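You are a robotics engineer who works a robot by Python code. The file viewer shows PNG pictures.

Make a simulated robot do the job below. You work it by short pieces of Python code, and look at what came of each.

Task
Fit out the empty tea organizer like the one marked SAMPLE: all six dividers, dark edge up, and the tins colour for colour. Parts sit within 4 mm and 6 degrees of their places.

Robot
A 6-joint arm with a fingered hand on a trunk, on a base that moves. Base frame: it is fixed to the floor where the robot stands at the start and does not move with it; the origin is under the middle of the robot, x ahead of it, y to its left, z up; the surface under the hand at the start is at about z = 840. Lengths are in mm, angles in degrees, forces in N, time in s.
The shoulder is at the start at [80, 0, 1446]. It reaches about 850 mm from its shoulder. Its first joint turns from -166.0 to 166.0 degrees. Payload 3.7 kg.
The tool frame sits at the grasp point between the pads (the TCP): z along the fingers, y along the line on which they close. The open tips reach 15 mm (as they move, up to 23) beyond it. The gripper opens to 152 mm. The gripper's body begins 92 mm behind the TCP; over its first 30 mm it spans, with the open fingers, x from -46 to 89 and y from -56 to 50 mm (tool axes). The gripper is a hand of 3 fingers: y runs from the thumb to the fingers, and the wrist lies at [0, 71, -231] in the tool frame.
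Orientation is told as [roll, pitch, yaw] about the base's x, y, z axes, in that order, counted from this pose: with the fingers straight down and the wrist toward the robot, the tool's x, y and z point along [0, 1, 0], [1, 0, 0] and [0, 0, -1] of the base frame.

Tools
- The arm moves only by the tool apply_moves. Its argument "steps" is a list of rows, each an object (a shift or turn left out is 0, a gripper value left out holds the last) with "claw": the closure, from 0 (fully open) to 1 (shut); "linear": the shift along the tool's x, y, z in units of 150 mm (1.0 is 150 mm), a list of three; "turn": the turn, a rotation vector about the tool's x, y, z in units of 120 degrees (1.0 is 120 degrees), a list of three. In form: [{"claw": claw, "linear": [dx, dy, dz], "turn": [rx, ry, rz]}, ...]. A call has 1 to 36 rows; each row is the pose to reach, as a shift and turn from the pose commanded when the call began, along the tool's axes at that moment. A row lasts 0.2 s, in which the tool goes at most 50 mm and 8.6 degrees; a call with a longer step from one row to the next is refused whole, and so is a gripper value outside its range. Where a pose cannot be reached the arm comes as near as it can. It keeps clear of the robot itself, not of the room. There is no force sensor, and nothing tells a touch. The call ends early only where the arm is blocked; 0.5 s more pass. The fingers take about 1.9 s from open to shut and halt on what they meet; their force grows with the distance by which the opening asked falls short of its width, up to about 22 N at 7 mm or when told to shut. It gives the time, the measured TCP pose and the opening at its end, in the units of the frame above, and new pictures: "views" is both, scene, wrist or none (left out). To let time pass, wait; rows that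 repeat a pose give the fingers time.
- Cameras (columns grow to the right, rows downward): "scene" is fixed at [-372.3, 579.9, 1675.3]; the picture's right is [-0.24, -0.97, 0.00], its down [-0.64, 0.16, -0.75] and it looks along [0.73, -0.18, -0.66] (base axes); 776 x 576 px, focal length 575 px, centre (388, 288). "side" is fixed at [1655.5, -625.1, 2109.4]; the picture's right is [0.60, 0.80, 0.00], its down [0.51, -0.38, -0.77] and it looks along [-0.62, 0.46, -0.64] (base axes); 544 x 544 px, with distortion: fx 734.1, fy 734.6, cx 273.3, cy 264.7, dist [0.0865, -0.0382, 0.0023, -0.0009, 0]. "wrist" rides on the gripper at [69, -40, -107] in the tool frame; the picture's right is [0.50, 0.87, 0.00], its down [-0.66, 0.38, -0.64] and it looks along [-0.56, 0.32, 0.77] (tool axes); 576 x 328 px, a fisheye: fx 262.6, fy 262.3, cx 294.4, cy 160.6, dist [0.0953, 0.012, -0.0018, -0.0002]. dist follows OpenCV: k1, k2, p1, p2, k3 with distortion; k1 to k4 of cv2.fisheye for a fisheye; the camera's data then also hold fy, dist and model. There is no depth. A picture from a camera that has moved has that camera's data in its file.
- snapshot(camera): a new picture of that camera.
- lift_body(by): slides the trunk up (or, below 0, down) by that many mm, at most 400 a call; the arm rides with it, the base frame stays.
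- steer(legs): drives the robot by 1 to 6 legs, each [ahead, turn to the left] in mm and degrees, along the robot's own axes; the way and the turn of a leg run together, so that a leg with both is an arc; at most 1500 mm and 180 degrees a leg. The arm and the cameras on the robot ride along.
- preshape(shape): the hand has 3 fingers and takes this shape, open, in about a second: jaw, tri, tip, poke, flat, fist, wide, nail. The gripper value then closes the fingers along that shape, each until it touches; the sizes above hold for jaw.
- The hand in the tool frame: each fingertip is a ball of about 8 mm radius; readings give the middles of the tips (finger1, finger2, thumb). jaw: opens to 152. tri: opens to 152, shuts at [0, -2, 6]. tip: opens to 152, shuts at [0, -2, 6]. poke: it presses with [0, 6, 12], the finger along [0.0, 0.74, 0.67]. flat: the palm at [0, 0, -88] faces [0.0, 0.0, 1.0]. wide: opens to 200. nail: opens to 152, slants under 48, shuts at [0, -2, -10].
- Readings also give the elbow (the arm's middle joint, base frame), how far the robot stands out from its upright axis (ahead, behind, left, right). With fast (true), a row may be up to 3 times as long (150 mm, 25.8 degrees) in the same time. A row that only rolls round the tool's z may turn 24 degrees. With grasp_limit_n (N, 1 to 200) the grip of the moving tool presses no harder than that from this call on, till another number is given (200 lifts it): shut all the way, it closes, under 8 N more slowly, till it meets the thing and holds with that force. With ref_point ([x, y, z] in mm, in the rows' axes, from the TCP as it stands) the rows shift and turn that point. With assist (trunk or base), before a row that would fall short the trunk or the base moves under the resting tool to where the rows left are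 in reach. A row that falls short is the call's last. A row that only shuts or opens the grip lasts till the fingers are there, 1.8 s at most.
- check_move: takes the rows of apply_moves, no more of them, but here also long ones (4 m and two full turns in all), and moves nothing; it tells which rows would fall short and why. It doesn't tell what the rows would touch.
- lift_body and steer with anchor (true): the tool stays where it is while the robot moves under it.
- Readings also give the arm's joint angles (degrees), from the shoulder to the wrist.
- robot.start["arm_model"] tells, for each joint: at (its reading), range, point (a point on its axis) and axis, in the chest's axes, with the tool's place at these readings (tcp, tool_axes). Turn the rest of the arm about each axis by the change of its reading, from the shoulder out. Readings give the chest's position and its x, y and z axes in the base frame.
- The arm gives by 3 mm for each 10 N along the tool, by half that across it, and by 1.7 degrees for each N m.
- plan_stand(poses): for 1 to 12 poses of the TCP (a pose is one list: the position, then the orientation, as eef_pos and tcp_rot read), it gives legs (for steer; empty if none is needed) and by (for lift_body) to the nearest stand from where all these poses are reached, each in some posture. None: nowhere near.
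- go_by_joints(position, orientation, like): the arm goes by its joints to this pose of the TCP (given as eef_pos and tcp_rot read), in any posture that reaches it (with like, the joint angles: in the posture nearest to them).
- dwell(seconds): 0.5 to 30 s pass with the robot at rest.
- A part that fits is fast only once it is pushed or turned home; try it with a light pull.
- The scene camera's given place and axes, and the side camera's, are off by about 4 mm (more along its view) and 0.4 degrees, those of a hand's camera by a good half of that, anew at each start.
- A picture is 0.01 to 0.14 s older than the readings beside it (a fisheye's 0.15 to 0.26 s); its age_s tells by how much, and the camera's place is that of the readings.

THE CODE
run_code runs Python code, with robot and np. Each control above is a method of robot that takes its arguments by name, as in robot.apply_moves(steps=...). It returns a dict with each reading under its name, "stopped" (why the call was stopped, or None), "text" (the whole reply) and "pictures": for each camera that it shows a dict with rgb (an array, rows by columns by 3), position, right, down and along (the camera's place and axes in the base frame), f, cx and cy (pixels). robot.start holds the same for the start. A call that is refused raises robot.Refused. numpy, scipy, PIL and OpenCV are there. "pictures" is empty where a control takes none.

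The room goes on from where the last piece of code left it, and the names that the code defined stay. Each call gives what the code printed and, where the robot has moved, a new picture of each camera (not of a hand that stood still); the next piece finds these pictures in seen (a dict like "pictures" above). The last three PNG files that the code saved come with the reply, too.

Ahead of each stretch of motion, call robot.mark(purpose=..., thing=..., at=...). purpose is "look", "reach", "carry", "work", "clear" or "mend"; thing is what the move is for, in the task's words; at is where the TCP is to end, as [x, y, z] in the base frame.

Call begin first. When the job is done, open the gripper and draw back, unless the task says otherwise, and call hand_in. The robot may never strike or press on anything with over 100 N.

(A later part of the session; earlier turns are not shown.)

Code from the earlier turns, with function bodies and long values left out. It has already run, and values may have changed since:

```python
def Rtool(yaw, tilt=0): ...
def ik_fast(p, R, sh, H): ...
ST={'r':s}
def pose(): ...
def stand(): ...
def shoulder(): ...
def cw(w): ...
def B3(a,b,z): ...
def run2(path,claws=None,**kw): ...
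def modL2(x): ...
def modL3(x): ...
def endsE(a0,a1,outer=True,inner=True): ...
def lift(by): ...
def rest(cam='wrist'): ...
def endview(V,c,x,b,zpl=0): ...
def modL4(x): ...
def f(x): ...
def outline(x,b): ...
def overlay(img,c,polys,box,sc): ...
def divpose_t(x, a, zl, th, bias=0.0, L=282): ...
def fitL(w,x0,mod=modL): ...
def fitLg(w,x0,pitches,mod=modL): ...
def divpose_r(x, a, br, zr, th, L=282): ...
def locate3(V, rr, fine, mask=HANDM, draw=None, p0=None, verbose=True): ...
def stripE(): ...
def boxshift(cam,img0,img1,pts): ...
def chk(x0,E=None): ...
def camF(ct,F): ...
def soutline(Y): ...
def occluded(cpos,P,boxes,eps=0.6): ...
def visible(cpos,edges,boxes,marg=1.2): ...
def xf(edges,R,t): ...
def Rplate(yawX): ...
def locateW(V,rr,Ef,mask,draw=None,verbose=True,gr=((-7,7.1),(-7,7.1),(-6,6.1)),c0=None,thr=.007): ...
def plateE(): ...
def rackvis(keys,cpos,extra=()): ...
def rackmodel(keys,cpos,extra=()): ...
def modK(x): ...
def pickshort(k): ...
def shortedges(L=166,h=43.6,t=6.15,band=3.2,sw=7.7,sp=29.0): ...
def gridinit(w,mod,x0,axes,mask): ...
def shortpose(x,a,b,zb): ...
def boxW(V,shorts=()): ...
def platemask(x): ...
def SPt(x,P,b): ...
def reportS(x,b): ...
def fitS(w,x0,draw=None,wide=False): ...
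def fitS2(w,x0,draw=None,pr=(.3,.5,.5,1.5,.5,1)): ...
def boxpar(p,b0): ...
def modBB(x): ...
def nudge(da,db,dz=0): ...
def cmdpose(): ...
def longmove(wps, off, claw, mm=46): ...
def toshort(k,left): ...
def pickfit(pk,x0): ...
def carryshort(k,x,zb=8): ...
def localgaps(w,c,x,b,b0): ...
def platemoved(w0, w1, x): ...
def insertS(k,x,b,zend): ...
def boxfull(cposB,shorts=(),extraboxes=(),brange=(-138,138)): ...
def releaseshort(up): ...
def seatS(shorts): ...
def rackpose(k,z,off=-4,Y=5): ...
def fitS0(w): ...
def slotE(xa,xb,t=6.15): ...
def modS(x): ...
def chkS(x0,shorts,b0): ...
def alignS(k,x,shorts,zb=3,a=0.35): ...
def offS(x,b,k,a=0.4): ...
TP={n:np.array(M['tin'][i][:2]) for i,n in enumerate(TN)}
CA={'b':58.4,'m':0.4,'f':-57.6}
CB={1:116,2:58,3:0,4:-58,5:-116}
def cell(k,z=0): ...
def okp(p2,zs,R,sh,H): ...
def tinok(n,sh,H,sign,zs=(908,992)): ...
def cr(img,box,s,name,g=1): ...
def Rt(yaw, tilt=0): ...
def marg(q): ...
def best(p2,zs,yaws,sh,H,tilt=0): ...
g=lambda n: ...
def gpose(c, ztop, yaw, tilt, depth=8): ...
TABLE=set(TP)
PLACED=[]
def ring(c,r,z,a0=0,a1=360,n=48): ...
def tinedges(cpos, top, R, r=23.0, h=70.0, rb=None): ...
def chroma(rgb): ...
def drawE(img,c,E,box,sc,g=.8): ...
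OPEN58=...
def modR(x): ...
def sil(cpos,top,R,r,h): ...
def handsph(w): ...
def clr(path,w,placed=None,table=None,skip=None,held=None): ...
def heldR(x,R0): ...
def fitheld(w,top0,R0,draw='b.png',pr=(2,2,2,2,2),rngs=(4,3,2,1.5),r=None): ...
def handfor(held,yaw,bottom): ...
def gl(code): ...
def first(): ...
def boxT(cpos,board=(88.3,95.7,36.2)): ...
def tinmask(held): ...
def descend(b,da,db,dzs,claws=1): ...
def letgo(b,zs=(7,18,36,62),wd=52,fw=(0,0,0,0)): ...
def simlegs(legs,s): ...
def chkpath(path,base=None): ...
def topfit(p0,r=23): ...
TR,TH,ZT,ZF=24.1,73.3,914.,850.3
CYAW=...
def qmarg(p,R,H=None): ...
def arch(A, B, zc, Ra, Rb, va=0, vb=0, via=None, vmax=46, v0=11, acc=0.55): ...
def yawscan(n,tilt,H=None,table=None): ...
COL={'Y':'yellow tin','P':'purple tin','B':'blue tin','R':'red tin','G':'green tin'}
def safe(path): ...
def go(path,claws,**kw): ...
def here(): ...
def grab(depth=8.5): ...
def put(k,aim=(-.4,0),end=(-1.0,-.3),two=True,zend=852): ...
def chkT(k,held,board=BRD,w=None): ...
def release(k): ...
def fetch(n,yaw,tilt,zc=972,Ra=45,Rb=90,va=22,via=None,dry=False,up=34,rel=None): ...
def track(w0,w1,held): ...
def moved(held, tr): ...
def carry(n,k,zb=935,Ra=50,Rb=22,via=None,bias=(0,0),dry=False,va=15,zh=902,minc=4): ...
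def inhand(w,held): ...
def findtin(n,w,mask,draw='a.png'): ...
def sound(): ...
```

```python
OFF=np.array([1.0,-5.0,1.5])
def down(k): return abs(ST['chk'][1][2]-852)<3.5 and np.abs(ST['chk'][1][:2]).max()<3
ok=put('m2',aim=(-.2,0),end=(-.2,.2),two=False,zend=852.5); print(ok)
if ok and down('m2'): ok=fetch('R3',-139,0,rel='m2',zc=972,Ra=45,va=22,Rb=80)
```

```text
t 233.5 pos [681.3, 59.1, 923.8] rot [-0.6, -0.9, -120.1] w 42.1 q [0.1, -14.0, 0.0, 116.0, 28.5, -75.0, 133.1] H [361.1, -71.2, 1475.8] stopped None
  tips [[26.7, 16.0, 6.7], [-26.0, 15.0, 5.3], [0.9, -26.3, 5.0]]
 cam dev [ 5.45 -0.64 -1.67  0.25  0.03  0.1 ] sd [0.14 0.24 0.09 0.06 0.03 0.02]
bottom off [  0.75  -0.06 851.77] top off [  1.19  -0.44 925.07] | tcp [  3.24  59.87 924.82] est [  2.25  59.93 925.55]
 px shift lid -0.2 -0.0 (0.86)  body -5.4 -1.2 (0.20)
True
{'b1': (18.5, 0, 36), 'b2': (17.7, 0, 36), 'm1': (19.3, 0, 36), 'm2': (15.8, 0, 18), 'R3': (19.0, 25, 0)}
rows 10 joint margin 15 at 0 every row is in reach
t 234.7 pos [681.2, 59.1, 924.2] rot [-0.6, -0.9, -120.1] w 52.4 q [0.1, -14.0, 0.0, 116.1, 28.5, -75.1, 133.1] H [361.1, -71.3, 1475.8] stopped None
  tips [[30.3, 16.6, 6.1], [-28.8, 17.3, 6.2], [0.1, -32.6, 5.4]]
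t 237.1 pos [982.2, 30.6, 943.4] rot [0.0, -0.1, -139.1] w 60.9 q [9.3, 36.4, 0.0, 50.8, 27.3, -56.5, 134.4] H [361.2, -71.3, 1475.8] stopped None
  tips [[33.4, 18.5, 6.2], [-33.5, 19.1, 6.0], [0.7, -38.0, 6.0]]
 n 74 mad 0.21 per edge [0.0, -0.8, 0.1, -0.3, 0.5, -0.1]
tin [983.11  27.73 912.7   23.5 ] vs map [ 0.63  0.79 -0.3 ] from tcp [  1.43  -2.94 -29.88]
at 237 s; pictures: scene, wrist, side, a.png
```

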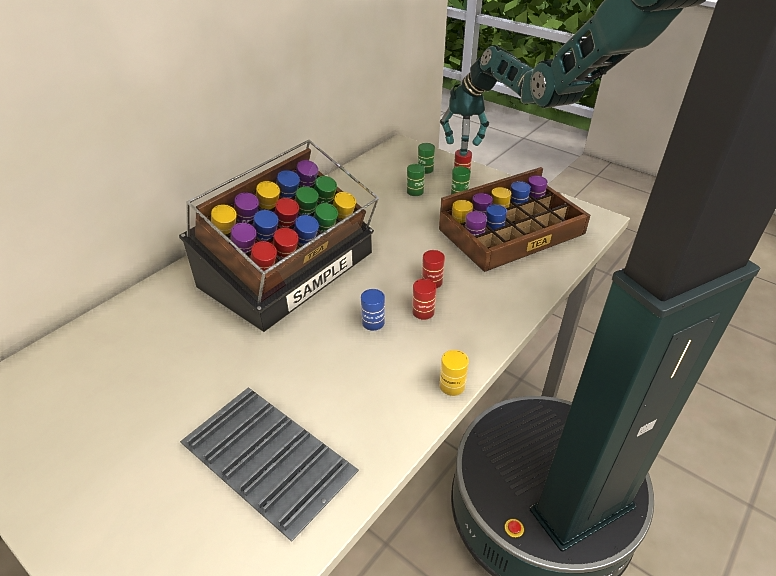

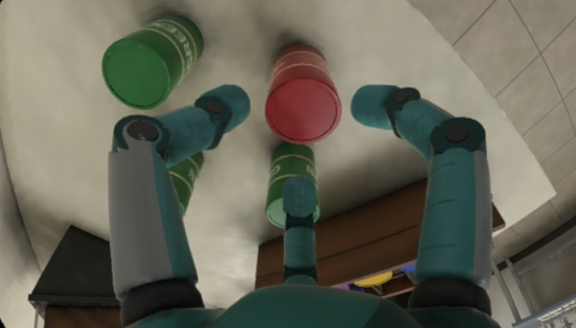

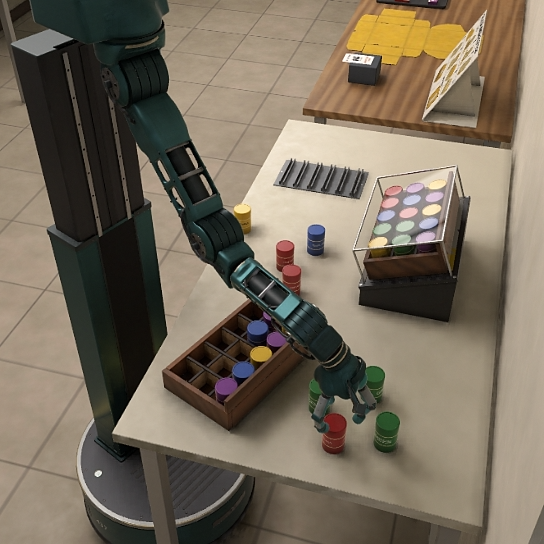

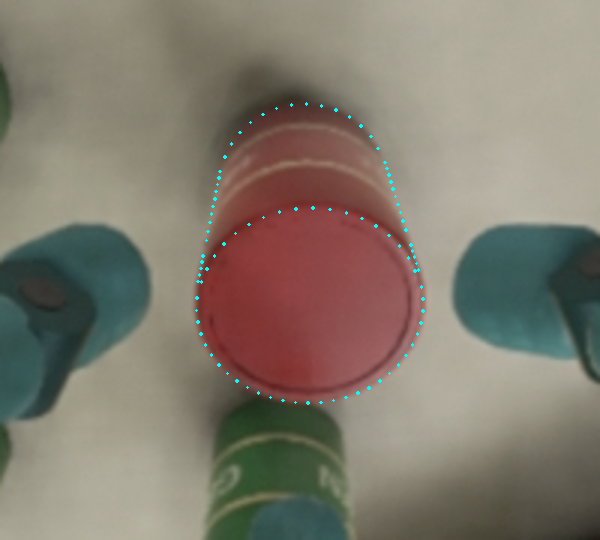

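```python
grab(8.5)
if sound(): ok=carry('R3','m3',zb=947,Ra=50,Rb=25)
```

```text
rows 4 joint margin 18 at 3 every row is in reach
t 239.8 pos [984.4, 27.7, 910.1] rot [0.2, 0.1, -139.0] w 44.7 q [9.8, 39.5, 0.0, 37.4, 31.6, -47.6, 127.4] H [362.8, -71.5, 1476.2] stopped None
  tips [[26.2, 14.5, 5.8], [-25.0, 14.7, 6.0], [0.2, -29.7, 5.6]]
 n 59 mad 0.14 per edge [-0.0, None, -0.4, 0.5, 0.1, -0.1]
held top [ 1.18 -0.04 -2.33] turn [ 0.11 -0.29] sd [0.37 0.25 0.31 0.17 0.33] lean in hand 0.2 axis at tips [ 1.17 -0.07  6.  ]
tips mid [ 0.47 -0.17  5.8 ]
{'board': (13.0, 19, 126), 'box': (4.3, 31, 70), 'b3': (8.5, 26, 58), 'm2': (9.8, 28, 78)}
rows 12 joint margin 16 at 8 every row is in reach
t 242.7 pos [693.4, -0.8, 972.1] rot [0.0, -0.5, -120.2] w 44.7 q [15.8, -11.9, 0.0, 124.7, 34.2, -91.4, 125.5] H [362.6, -71.6, 1476.2] stopped None
  tips [[26.2, 14.5, 5.8], [-23.6, 14.0, 6.3], [0.2, -29.7, 5.6]]
 px shift lid -0.0 -0.4 (0.73)  body -0.2 -0.2 (0.90)
shift in hand: top [ 0.22 -0.13 -0.  ] bottom [-0.01 -0.17 -0.  ]
 cam dev [ 5.23  0.14 -3.45  0.32  0.21  0.15] sd [0.25 0.32 0.11 0.07 0.06 0.04]
bottom off [  0.56  -0.62 903.31] top off [  1.42  -1.03 976.6 ] | tcp [  0.68  -0.15 974.28] est [ -0.46   0.8  972.97]
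vision-cmd [ 1.97 -5.22  3.38]
at 243 s; pictures: scene, wrist, side, b.png, a.png
```

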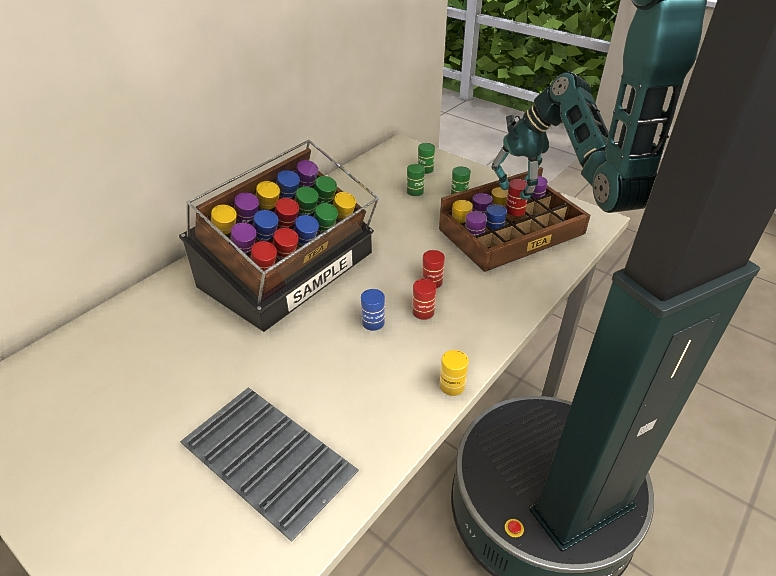

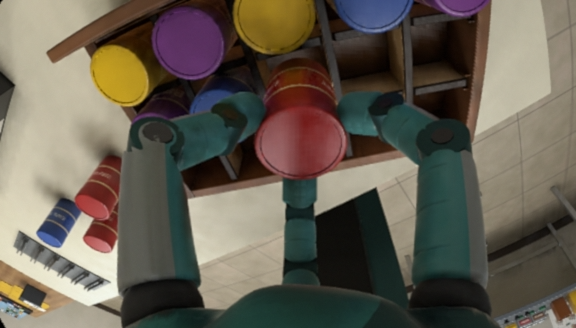

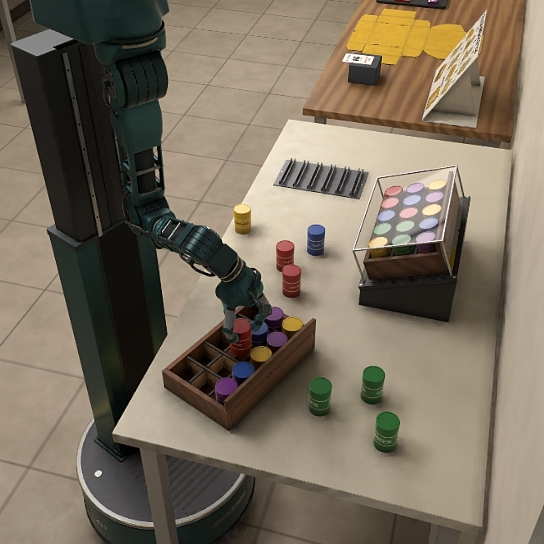

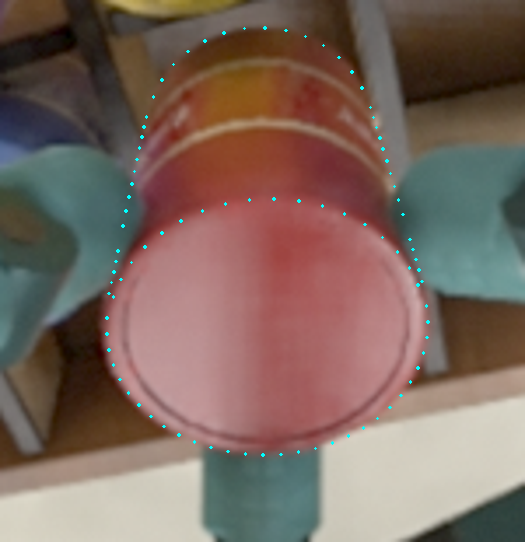

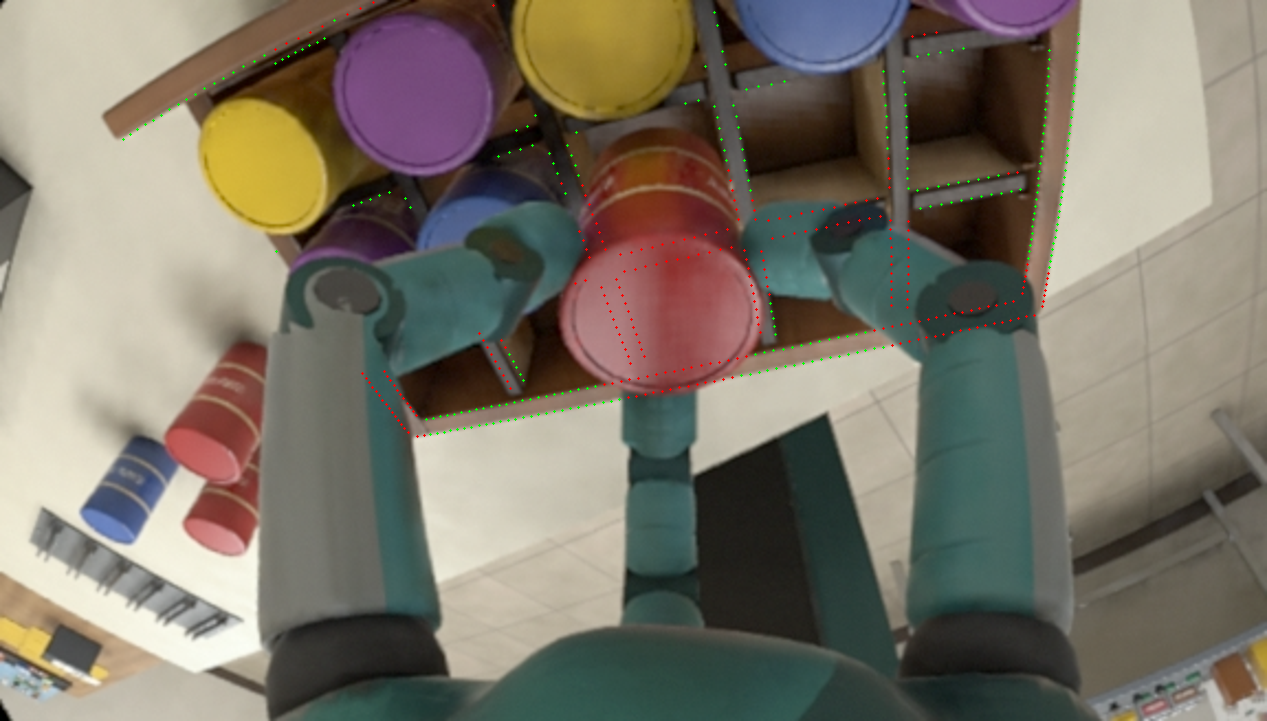

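```python
ok=put('m3',aim=(-.3,0),end=(-.5,.2),two=False,zend=852.5); print(ok)
if ok and down('m3'): ok=fetch('G2',-122,0,rel='m3',zc=972,Ra=45,va=22,Rb=60)
```

```text
t 244.3 pos [692.9, -1.0, 920.3] rot [0.0, -0.4, -120.2] w 44.8 q [15.7, -13.5, 0.0, 114.6, 34.6, -81.7, 118.9] H [361.3, -71.9, 1475.1] stopped None
  tips [[26.2, 14.5, 5.8], [-23.6, 14.0, 6.3], [0.2, -29.7, 5.6]]
 cam dev [ 4.21 -1.89 -1.09  0.38 -0.09  0.1 ] sd [0.16 0.24 0.1  0.07 0.04 0.03]
bottom off [ -0.63   0.15 849.08] top off [  0.28  -0.03 922.37] | tcp [ -0.46   0.83 920.05] est [ -0.38   0.66 923.47]
 px shift lid -0.0 0.4 (0.85)  body -0.6 -0.0 (0.21)
True
{'b2': (18.5, 0, 36), 'b3': (17.3, 0, 36), 'm2': (15.6, 0, 36), 'm3': (13.4, 0, 0), 'G2': (19.0, 19, 18)}
rows 8 joint margin 16 at 0 every row is in reach
t 245.6 pos [691.9, -0.6, 919.2] rot [0.0, -0.5, -120.2] w 51.2 q [15.7, -13.5, 0.0, 114.5, 34.5, -81.6, 118.9] H [361.8, -71.7, 1475.0] stopped None
  tips [[29.4, 17.2, 5.9], [-28.2, 15.6, 5.7], [0.0, -32.8, 5.2]]
t 247.6 pos [889.6, 72.1, 945.5] rot [0.1, -0.4, -122.1] w 61.1 q [4.7, 20.7, 0.0, 78.6, 30.2, -73.1, 128.9] H [361.6, -71.6, 1475.0] stopped None
  tips [[32.5, 18.1, 6.4], [-33.5, 19.3, 5.7], [0.1, -38.4, 5.7]]
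 n 74 mad 0.21 per edge [-0.0, -0.3, -0.2, 0.1, 0.4, -0.1]
tin [894.15  66.95 910.97  23.23] vs map [ 3.36  1.55 -2.03] from tcp [  5.6   -5.08 -34.04]
at 248 s; pictures: scene, wrist, side, a.png
```

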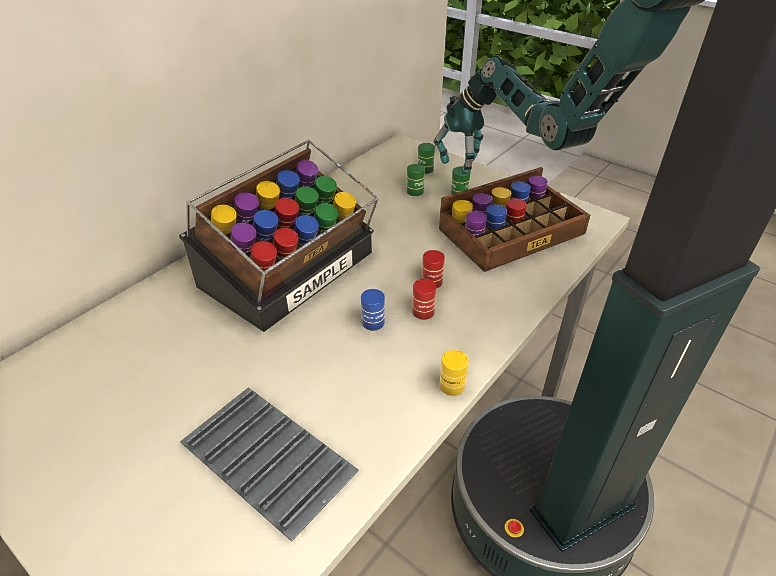

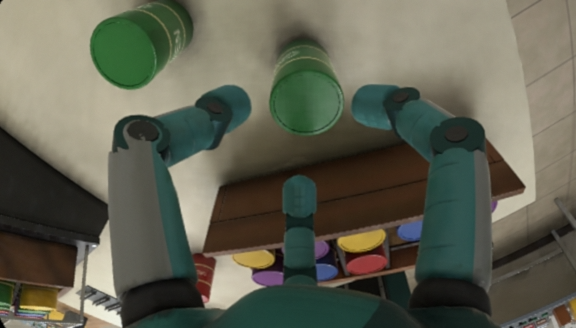

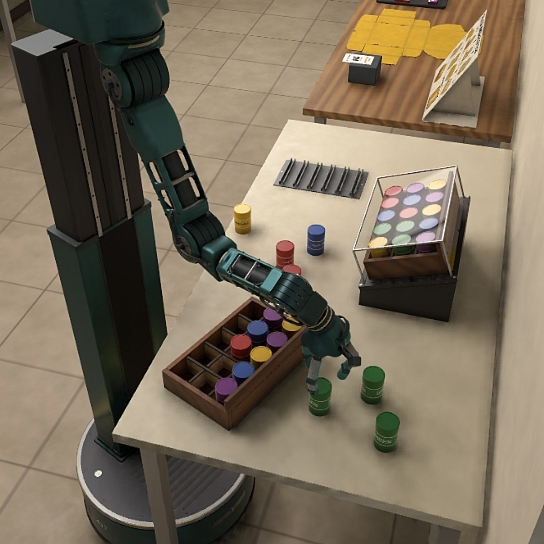

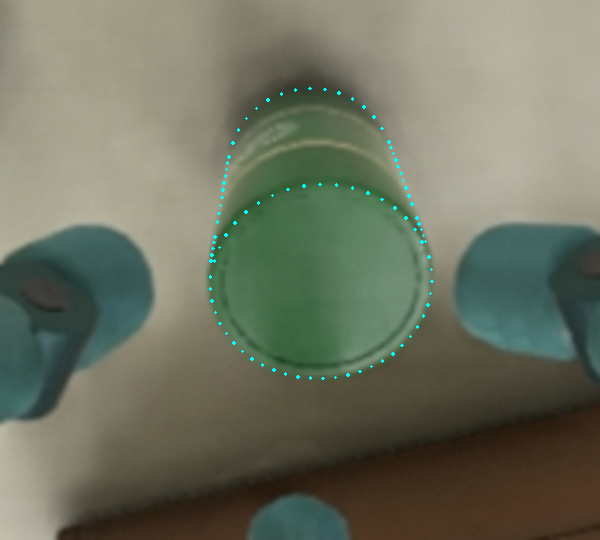

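```python
grab(8.0)
if sound(): ok=carry('G2','m4',zb=947,Ra=45,Rb=25)
```

```text
rows 4 joint margin 44 at 0 every row is in reach
t 250.0 pos [895.3, 66.7, 907.3] rot [0.2, -0.3, -122.1] w 45.1 q [5.6, 21.9, 0.0, 68.5, 32.3, -65.8, 123.2] H [361.5, -70.6, 1473.5] stopped None
  tips [[24.9, 14.6, 6.8], [-24.8, 15.2, 6.1], [0.1, -30.5, 4.5]]
 n 58 mad 0.24 per edge [-0.1, None, -0.5, 0.4, 0.3, 0.0]
held top [ 0.11 -0.22 -4.98] turn [-0.32 -0.27] sd [0.37 0.24 0.3  0.16 0.34] lean in hand 0.3 axis at tips [ 0.15 -0.25  6.  ]
tips mid [ 0.07 -0.23  5.8 ]
{'board': (12.9, 12, 102), 'box': (4.3, 26, 58), 'b4': (8.8, 22, 62), 'm3': (9.4, 22, 82)}
rows 10 joint margin 10 at 7 every row is in reach
t 252.5 pos [707.9, -59.0, 968.8] rot [-0.1, 0.1, -119.9] w 45.1 q [29.9, -8.2, 0.0, 120.3, 39.2, -98.4, 114.6] H [361.6, -70.7, 1473.5] stopped None
  tips [[24.9, 14.6, 6.8], [-25.3, 14.2, 6.4], [0.1, -30.5, 4.5]]
 px shift lid 0.4 -0.0 (0.77)  body 0.2 -0.0 (0.94)
shift in hand: top [0.1  0.18 0.  ] bottom [ 0.04  0.07 -0.  ]
 cam dev [ 4.25 -1.38 -1.64  0.5   0.26  0.1 ] sd [0.31 0.36 0.14 0.08 0.08 0.04]
bottom off [ -1.09   0.43 900.31] top off [ -0.88  -0.31 973.61] | tcp [ -0.7  -58.15 968.63] est [  0.14 -58.08 970.32]
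vision-cmd [ 0.09 -4.93  0.39]
at 252 s; pictures: scene, wrist, side, b.png, a.png
```

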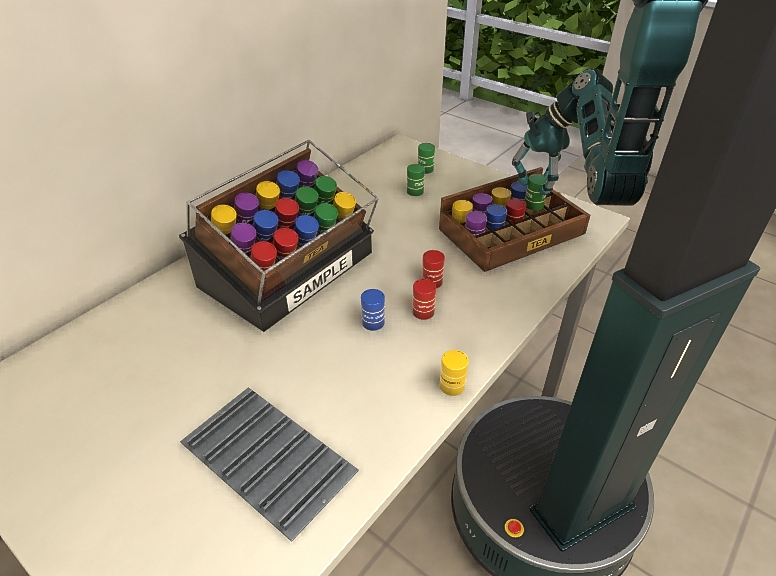

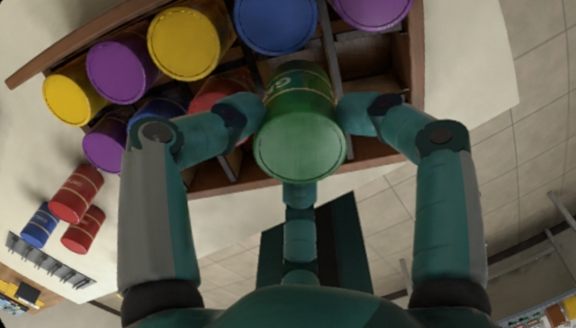

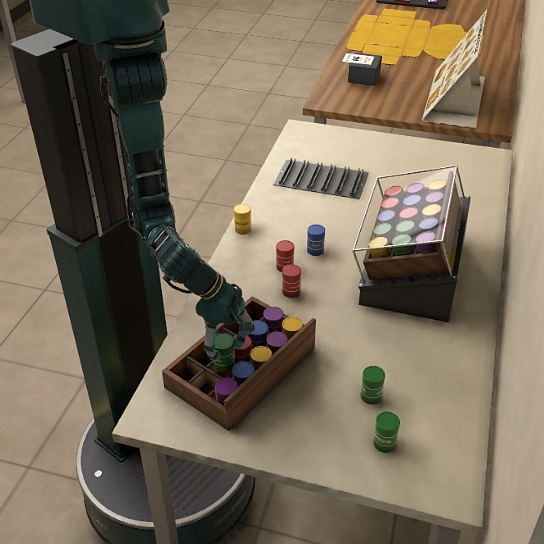

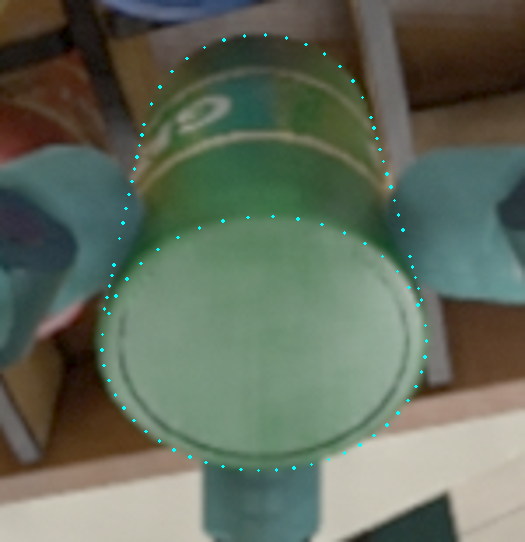

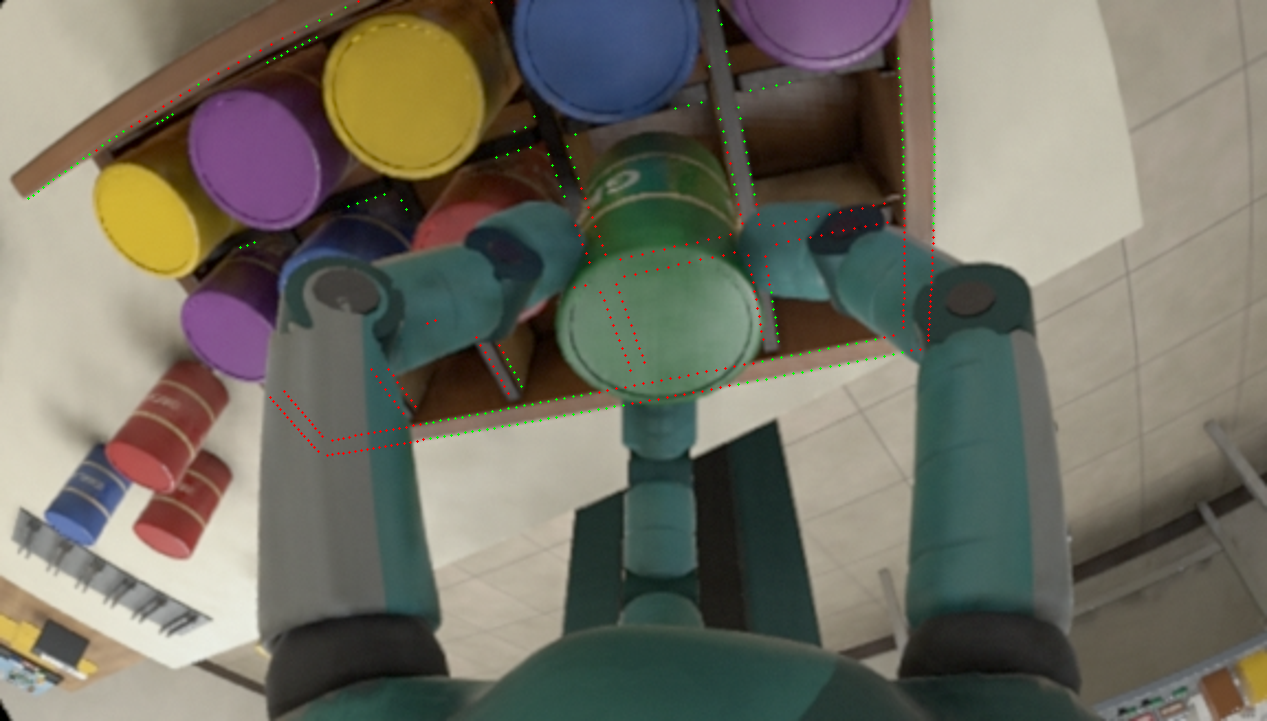

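```python
ok=put('m4',aim=(-.2,0),end=(-.3,.2),two=False,zend=852.8); print(ok)
def fetchfar(n,yaw,tilt,D,rel):
    A=here(); G=gpose(TP[n],ZT,yaw,tilt,8); B=(G[0]+[0,0,32+D],G[1]); print('margin at grasp',qmarg(G[0]-[0,0,4],G[1],stand()[3]-D))
    path,dense=arch(A,B,B[0][2],150,1,25,0,None,v0=9,acc=.7)
    c=clr([p for p in dense if p[0][2]-A[0][2]>26],58,placed=PLACED+[rel]); print(c)
    if not safe(path) or min([v[0] for v in c.values()]+[99])<4: return None
    release(rel); robot.mark(purpose='reach',thing=COL[n[0]],at=G[0].tolist())
    go(path,[cw(52) if np.linalg.norm(p[0]-A[0])<40 else cw(61) for p in path]); lift(-D)
    w=rest(); t,b=findtin(n,w,OPEN58); ST['pick']=(n,t,b,tilt); return True
if ok and down('m4'): ok=fetchfar('G3',-134,9,70,'m4')
```

```text
t 254.1 pos [709.3, -57.7, 921.6] rot [-0.2, 0.0, -119.9] w 45.1 q [29.6, -9.0, 0.0, 110.6, 38.6, -90.2, 108.2] H [361.2, -70.7, 1473.5] stopped None
  tips [[24.9, 14.6, 6.8], [-24.1, 14.8, 6.8], [0.1, -30.5, 4.5]]
 cam dev [ 2.29 -1.43 -2.78  0.27 -0.18  0.13] sd [0.3  0.34 0.15 0.09 0.08 0.05]
bottom off [  2.54   0.94 853.75] top off [  2.71   0.65 927.05] | tcp [  2.9  -57.22 922.07] est [  0.08 -58.38 921.11]
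 px shift lid -0.2 -0.2 (0.90)  body -1.2 -1.0 (0.25)
True
margin at grasp 13.314953669150867
{'b3': (19.3, 0, 36), 'b4': (16.3, 0, 36), 'm3': (16.9, 0, 36), 'm4': (14.0, 0, 36)}
rows 12 joint margin 16 at 2 every row is in reach
t 255.1 pos [708.9, -57.6, 921.7] rot [-0.1, 0.1, -119.9] w 49.9 q [29.6, -9.2, 0.0, 110.7, 38.7, -90.1, 108.1] H [361.2, -70.7, 1473.5] stopped None
  tips [[28.5, 16.1, 6.5], [-27.5, 15.5, 6.6], [-0.3, -34.3, 5.5]]
t 257.9 pos [1040.4, 120.7, 1012.0] rot [7.8, 4.5, -133.6] w 61.0 q [-0.6, 46.7, 0.0, 44.0, 21.7, -50.3, 137.5] H [361.2, -70.7, 1473.5] stopped None
  tips [[33.0, 19.3, 6.6], [-33.2, 19.3, 6.9], [0.3, -38.9, 6.5]]
t 259.3 pos [1039.5, 120.9, 942.9] rot [7.8, 4.6, -133.5] w 61.0 q [-0.5, 46.3, 0.0, 44.9, 21.6, -50.7, 137.5] H [362.1, -71.4, 1404.9] stopped None
  tips [[33.0, 19.3, 6.6], [-33.2, 19.3, 6.9], [0.3, -38.9, 6.5]]
 n 72 mad 0.18 per edge [-0.1, -0.3, -0.1, 0.0, -0.0, -0.2]
tin [1040.44  116.33  914.62   23.85] vs map [-2.36  1.27  1.62] from tcp [  0.6   -4.35 -28.11]
at 259 s; pictures: scene, wrist, side, a.png
```

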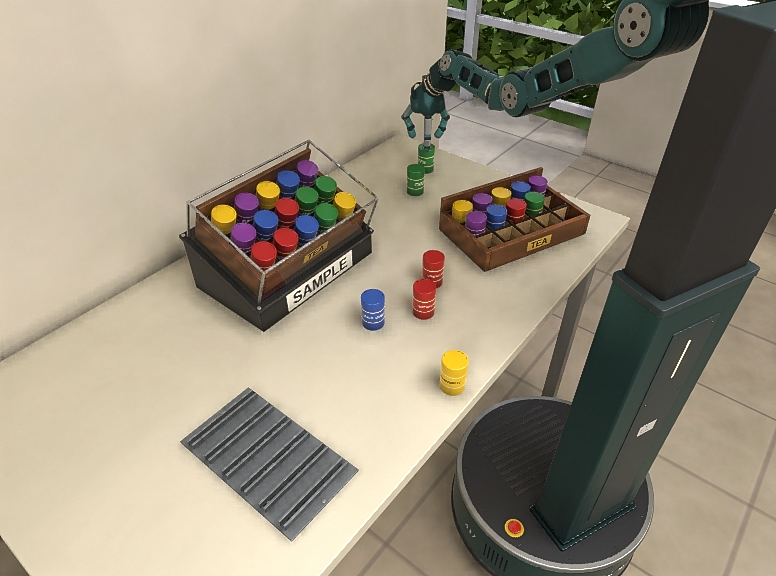

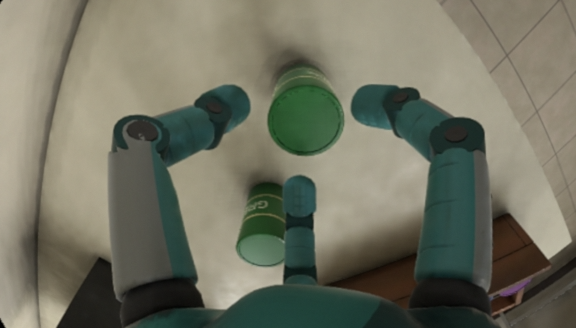

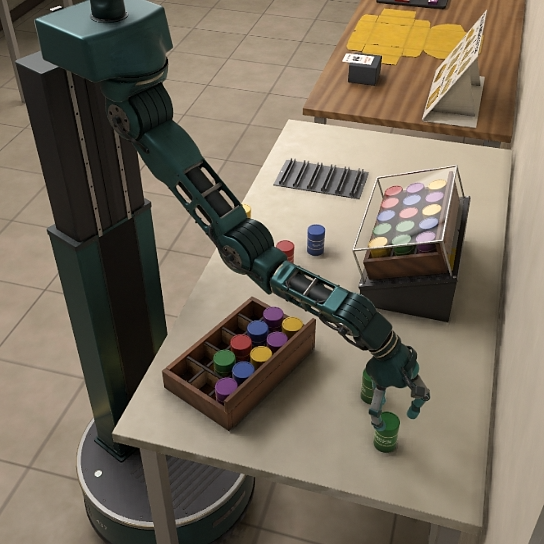

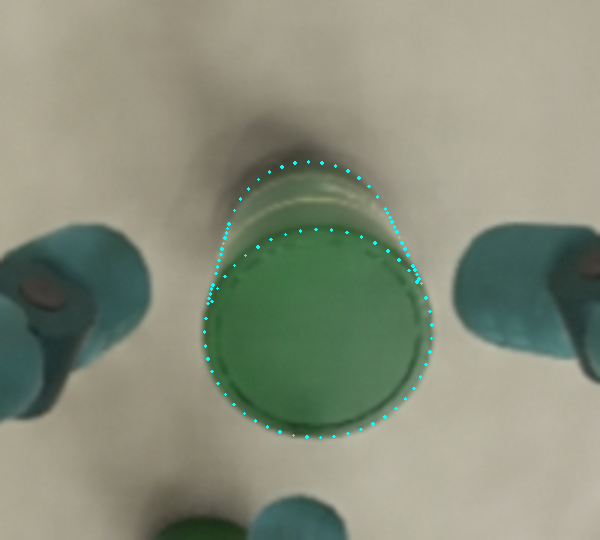

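```python
grab(9.0)
if sound():
    robot.mark(purpose='carry',thing='green tin',at=cell('m5',922).tolist()); lift(70)
    ok=carry('G3','m5',zb=947,Ra=120,Rb=25,va=0,bias=(-.3,0))
```

```text
rows 4 joint margin 17 at 3 every row is in reach
t 261.9 pos [1040.3, 115.8, 910.7] rot [7.8, 4.6, -133.5] w 43.2 q [0.0, 48.0, 0.0, 34.2, 25.4, -42.7, 132.1] H [362.1, -71.4, 1404.9] stopped None
  tips [[25.2, 15.1, 5.8], [-25.7, 14.9, 6.6], [-0.2, -30.2, 6.1]]
 n 57 mad 0.20 per edge [-0.1, None, -0.6, 0.3, 0.1, -0.0]
held top [ 1.24 -0.42 -2.67] turn [ 0.37 -0.91] sd [0.29 0.21 0.27 0.16 0.26] lean in hand 8.3 axis at tips [0.11 0.14 6.  ]
tips mid [-0.23 -0.07  6.17]
t 263.3 pos [1039.4, 115.0, 980.1] rot [7.8, 4.6, -133.6] w 43.2 q [0.0, 48.0, 0.0, 34.0, 25.6, -42.4, 131.8] H [362.8, -71.7, 1476.6] stopped None
  tips [[25.2, 15.1, 5.8], [-25.7, 14.9, 6.6], [-0.2, -30.2, 6.1]]
{'board': (12.9, 20, 102), 'box': (4.3, 34, 58), 'b5': (8.8, 30, 58), 'm4': (9.6, 30, 78)}
rows 12 joint margin 10 at 9 every row is in reach
t 266.1 pos [722.3, -114.2, 970.5] rot [7.4, 3.8, -119.7] w 43.2 q [43.5, -7.6, 0.0, 118.5, 44.7, -99.5, 99.8] H [362.9, -71.6, 1476.6] stopped None
  tips [[25.2, 15.1, 5.8], [-25.7, 14.9, 6.6], [-0.2, -30.2, 6.1]]
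 px shift lid 0.2 -0.6 (0.73)  body 0.4 -0.4 (0.84)
shift in hand: top [ 0.35 -0.09  0.05] bottom [0.33 0.15 0.03]
 cam dev [ 4.53  0.16 -3.26  0.25  0.06  0.12] sd [0.21 0.47 0.15 0.11 0.05 0.04]
bottom off [ -0.32  -0.76 902.88] top off [  0.06  -1.09 976.18] | tcp [  -0.66 -116.44  973.36] est [  -0.7  -115.55  972.47]
vision-cmd [ 1.38 -5.98  2.56]
at 266 s; pictures: scene, wrist, side, b.png, a.png
```

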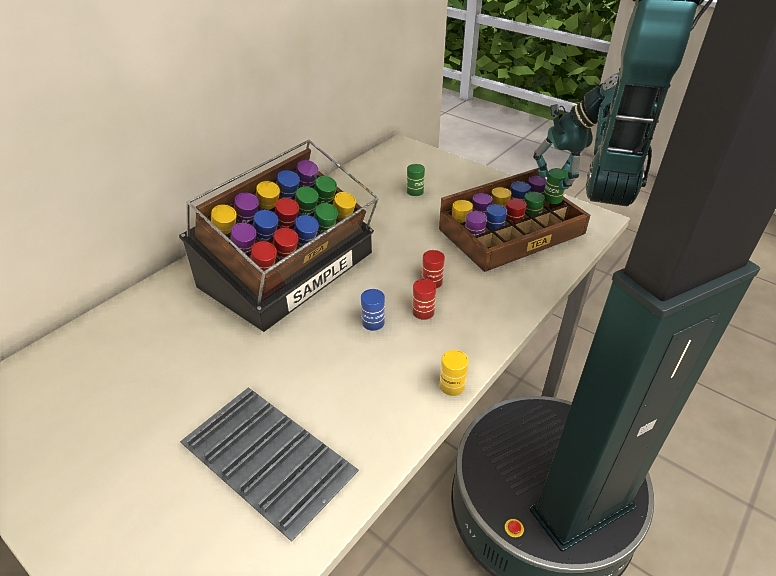

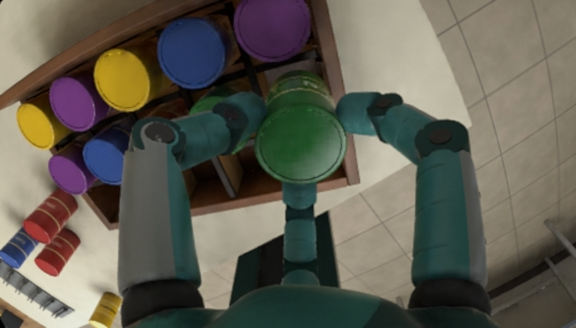

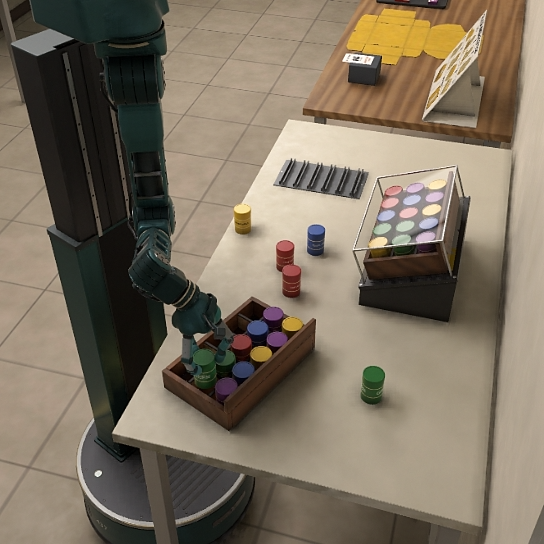

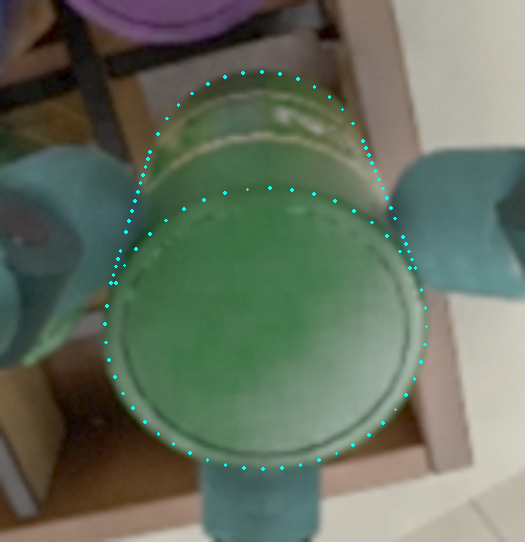

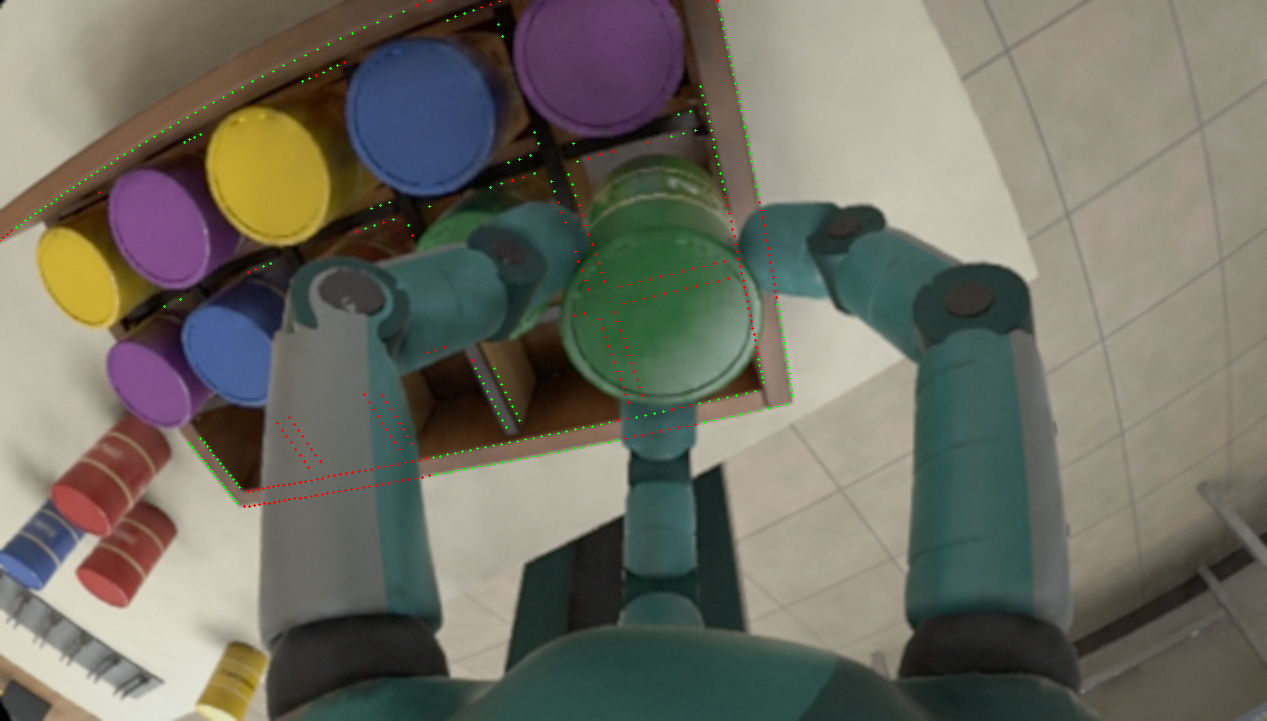

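```python
ok=put('m5',aim=(-.3,-.1),end=(-.4,-.1),two=False,zend=853.5); print(ok)
if ok and down('m5'): ok=fetch('B1',-58,0,rel='m5',zc=968,Ra=45,va=22,Rb=100,via=(625,160))
```

```text
t 267.8 pos [722.4, -114.0, 921.4] rot [7.4, 3.8, -119.8] w 43.4 q [43.1, -8.8, 0.0, 108.9, 43.8, -91.4, 92.5] H [362.7, -71.7, 1476.6] stopped None
  tips [[25.2, 15.1, 5.8], [-25.7, 14.9, 6.6], [-0.2, -30.2, 6.1]]
 cam dev [ 3.23 -1.1  -0.24  0.21  0.09  0.13] sd [0.14 0.36 0.13 0.1  0.04 0.03]
bottom off [  0.2    0.69 850.22] top off [  0.51   0.46 923.52] | tcp [  -0.21 -114.89  920.69] est [  -0.74 -115.78  923.97]
 px shift lid -0.0 -0.0 (0.93)  body -0.0 -0.0 (0.38)
True
{'m4': (18.0, 0, 36), 'm5': (10.9, 0, 18), 'B1': (19.0, 43, 18)}
rows 16 joint margin 10 at 5 every row is in reach
t 269.2 pos [722.5, -114.1, 921.4] rot [7.4, 3.9, -119.9] w 50.8 q [43.1, -8.8, 0.0, 108.9, 43.9, -91.4, 92.5] H [362.6, -71.7, 1476.6] stopped None
  tips [[29.1, 17.5, 6.2], [-29.8, 16.8, 6.0], [0.3, -33.7, 6.0]]
t 272.8 pos [464.1, 406.6, 944.4] rot [-0.2, -0.2, -58.0] w 60.1 q [-67.6, 18.5, 0.0, 81.6, 26.6, -70.1, 137.0] H [362.5, -71.5, 1476.6] stopped None
  tips [[34.1, 18.5, 5.5], [-33.1, 19.5, 6.3], [-0.7, -38.3, 6.2]]
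 n 71 mad 0.33 per edge [-0.1, -0.3, -0.8, 0.3, 1.0, -0.0]
tin [461.6  407.9  911.35  23.3 ] vs map [-2.93  5.8  -1.65] from tcp [ -2.18   1.25 -32.17]
at 273 s; pictures: scene, wrist, side, a.png
```

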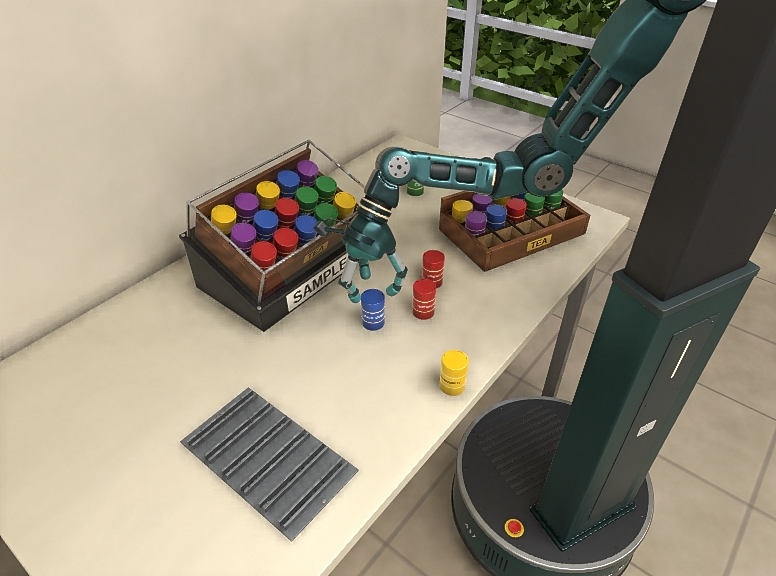

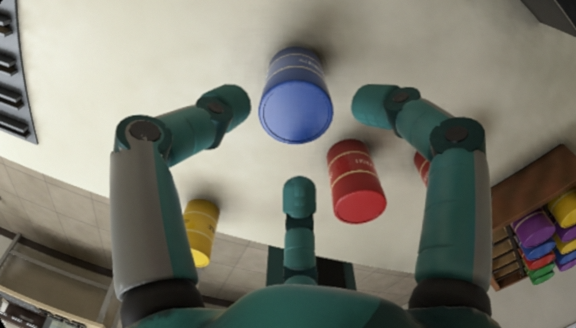

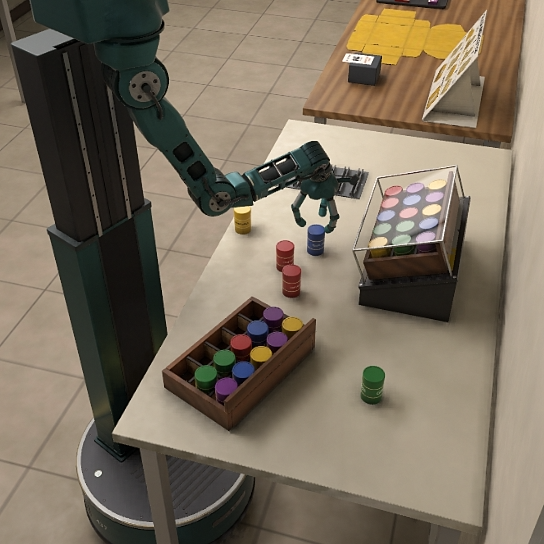

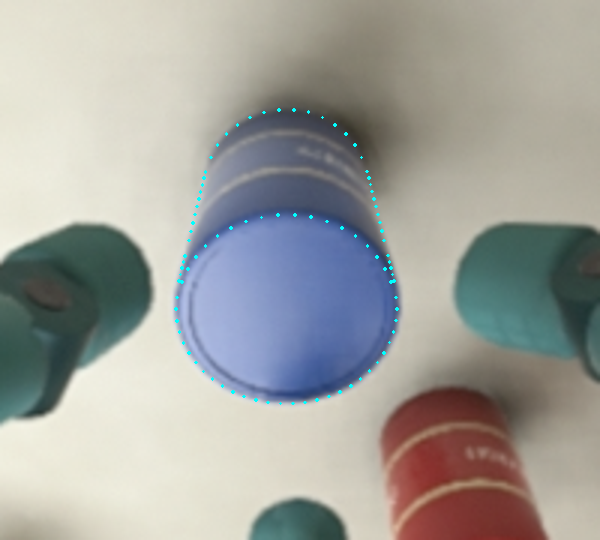

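```python
def endok(k):
    ps=[handfor(ST['held'],CYAW[k],B3(CA[k[0]]-2,CB[int(k[1])],z)) for z in (902,875,849)]; return safe(ps)
grab(7.5)
if sound() and endok('f3'): ok=carry('B1','f3',zb=936,Ra=60,Rb=25,via=(600,200))
```

```text
rows 4 joint margin 30 at 0 every row is in reach
t 275.5 pos [461.1, 408.4, 910.7] rot [-0.3, 0.0, -57.9] w 41.3 q [-67.8, 18.7, 0.0, 74.0, 28.0, -63.3, 133.5] H [362.6, -71.4, 1476.6] stopped None
  tips [[26.2, 15.0, 6.3], [-29.0, 17.0, 6.1], [0.4, -23.9, 5.5]]
 n 35 mad 0.21 per edge [-0.0, None, 0.1, None, 0.8, -0.0]
held top [-1.27  1.15 -1.82] turn [-2.79 -1.78] sd [0.55 0.37 0.5  0.42 0.28] lean in hand 3.3 axis at tips [-1.22  1.6   6.  ]
tips mid [-0.8   2.7   5.97]
at 276 s; pictures: scene, wrist, side, b.png
```

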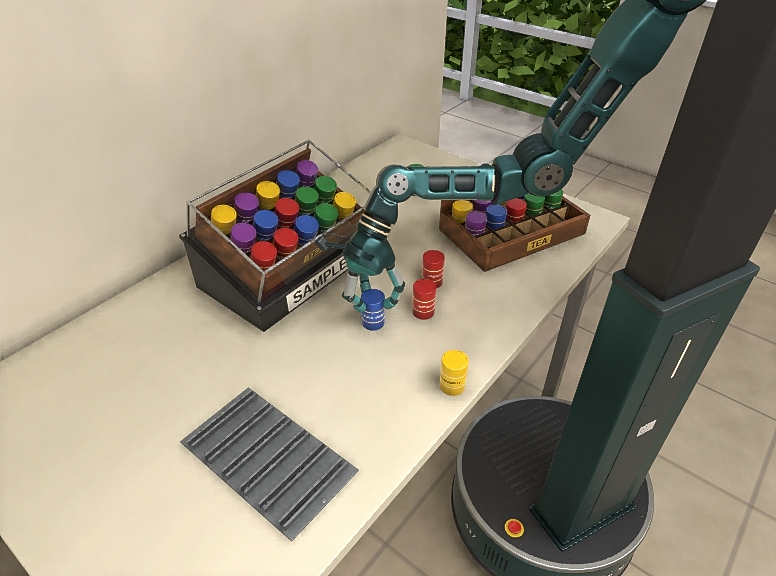

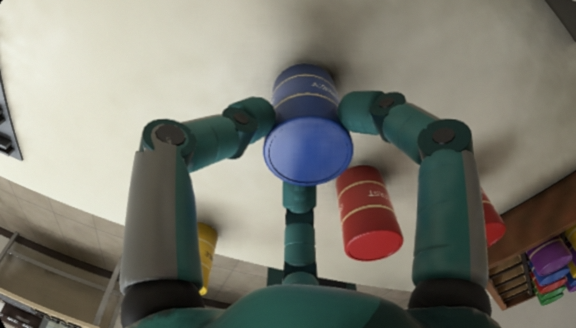

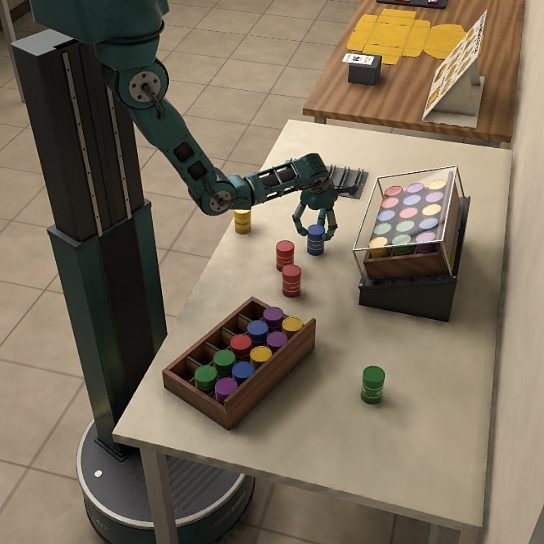

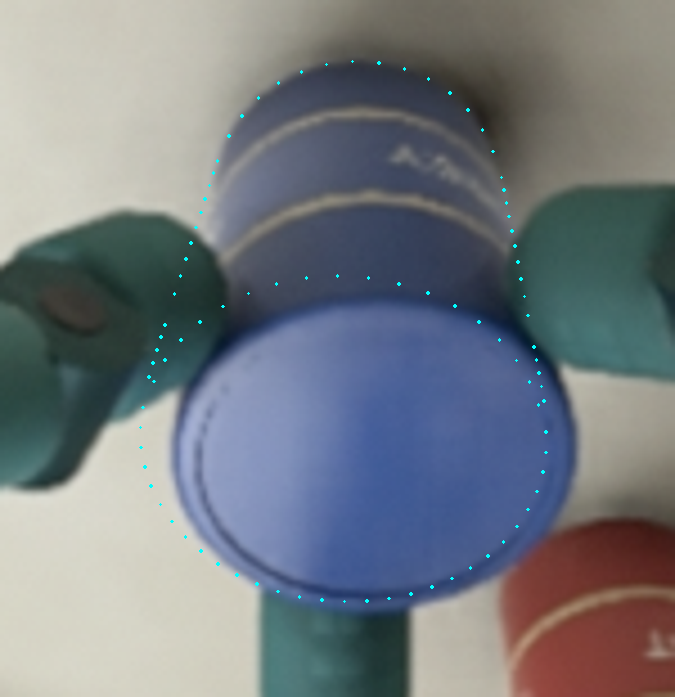

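```python
def circum():
    T=np.array(ST['r']['fingertips']); z=np.linalg.solve(np.c_[2*T[:,:2],np.ones(3)],(T[:,:2]**2).sum(1)); return z[:2],np.sqrt(z[2]+z[:2]@z[:2])
def sound():
    h=ST['held']; ax=h[0]+h[1][:,2]*(6-h[0][2])/h[1][2,2]; c_,r_=circum(); d=np.linalg.norm(ax[:2]-c_); print('circle',c_,r_,'axis off',d)
    return 28.5<r_<32 and -8<h[0][2]<1 and d<2.3
def grab(depth=8.5):
    n,t,b,tilt=ST['pick']; R=b[1]; G=(t-[0,0,depth]-R@[0,1.2,6],R); h=b[0][2]-G[0][2]
    path=[(G[0]+[0,0,z],R) for z in (min(h-5,24),12,4,0)]
    if not safe(path): return
    ST['est']=b; run2(path+[G],[cw(61)]*4+[1],grasp_limit_n=12)
    w=rest(); p,R=pose(); ST['held']=fitheld(w,R.T@[0,0,depth]+[*circum()[0],6],R.T); TABLE.discard(n)
w=rest(); p,R=pose(); ST['held']=fitheld(w,R.T@[0,0,9]+[*circum()[0],6],R.T); print(sound())
```

```text
n 59 mad 0.20 per edge [-0.1, -0.2, -0.7, 0.9, 0.3, -0.0]
held top [-1.88  6.08 -2.07] turn [ 1.03 -0.01] sd [0.39 0.27 0.32 0.33 0.2 ] lean in hand 1.2 axis at tips [-1.76  5.95  6.  ]
circle [-1.78  5.55] 29.531185123684818 axis off 0.40381483523985523
True
at 276 s; pictures: b.png
```

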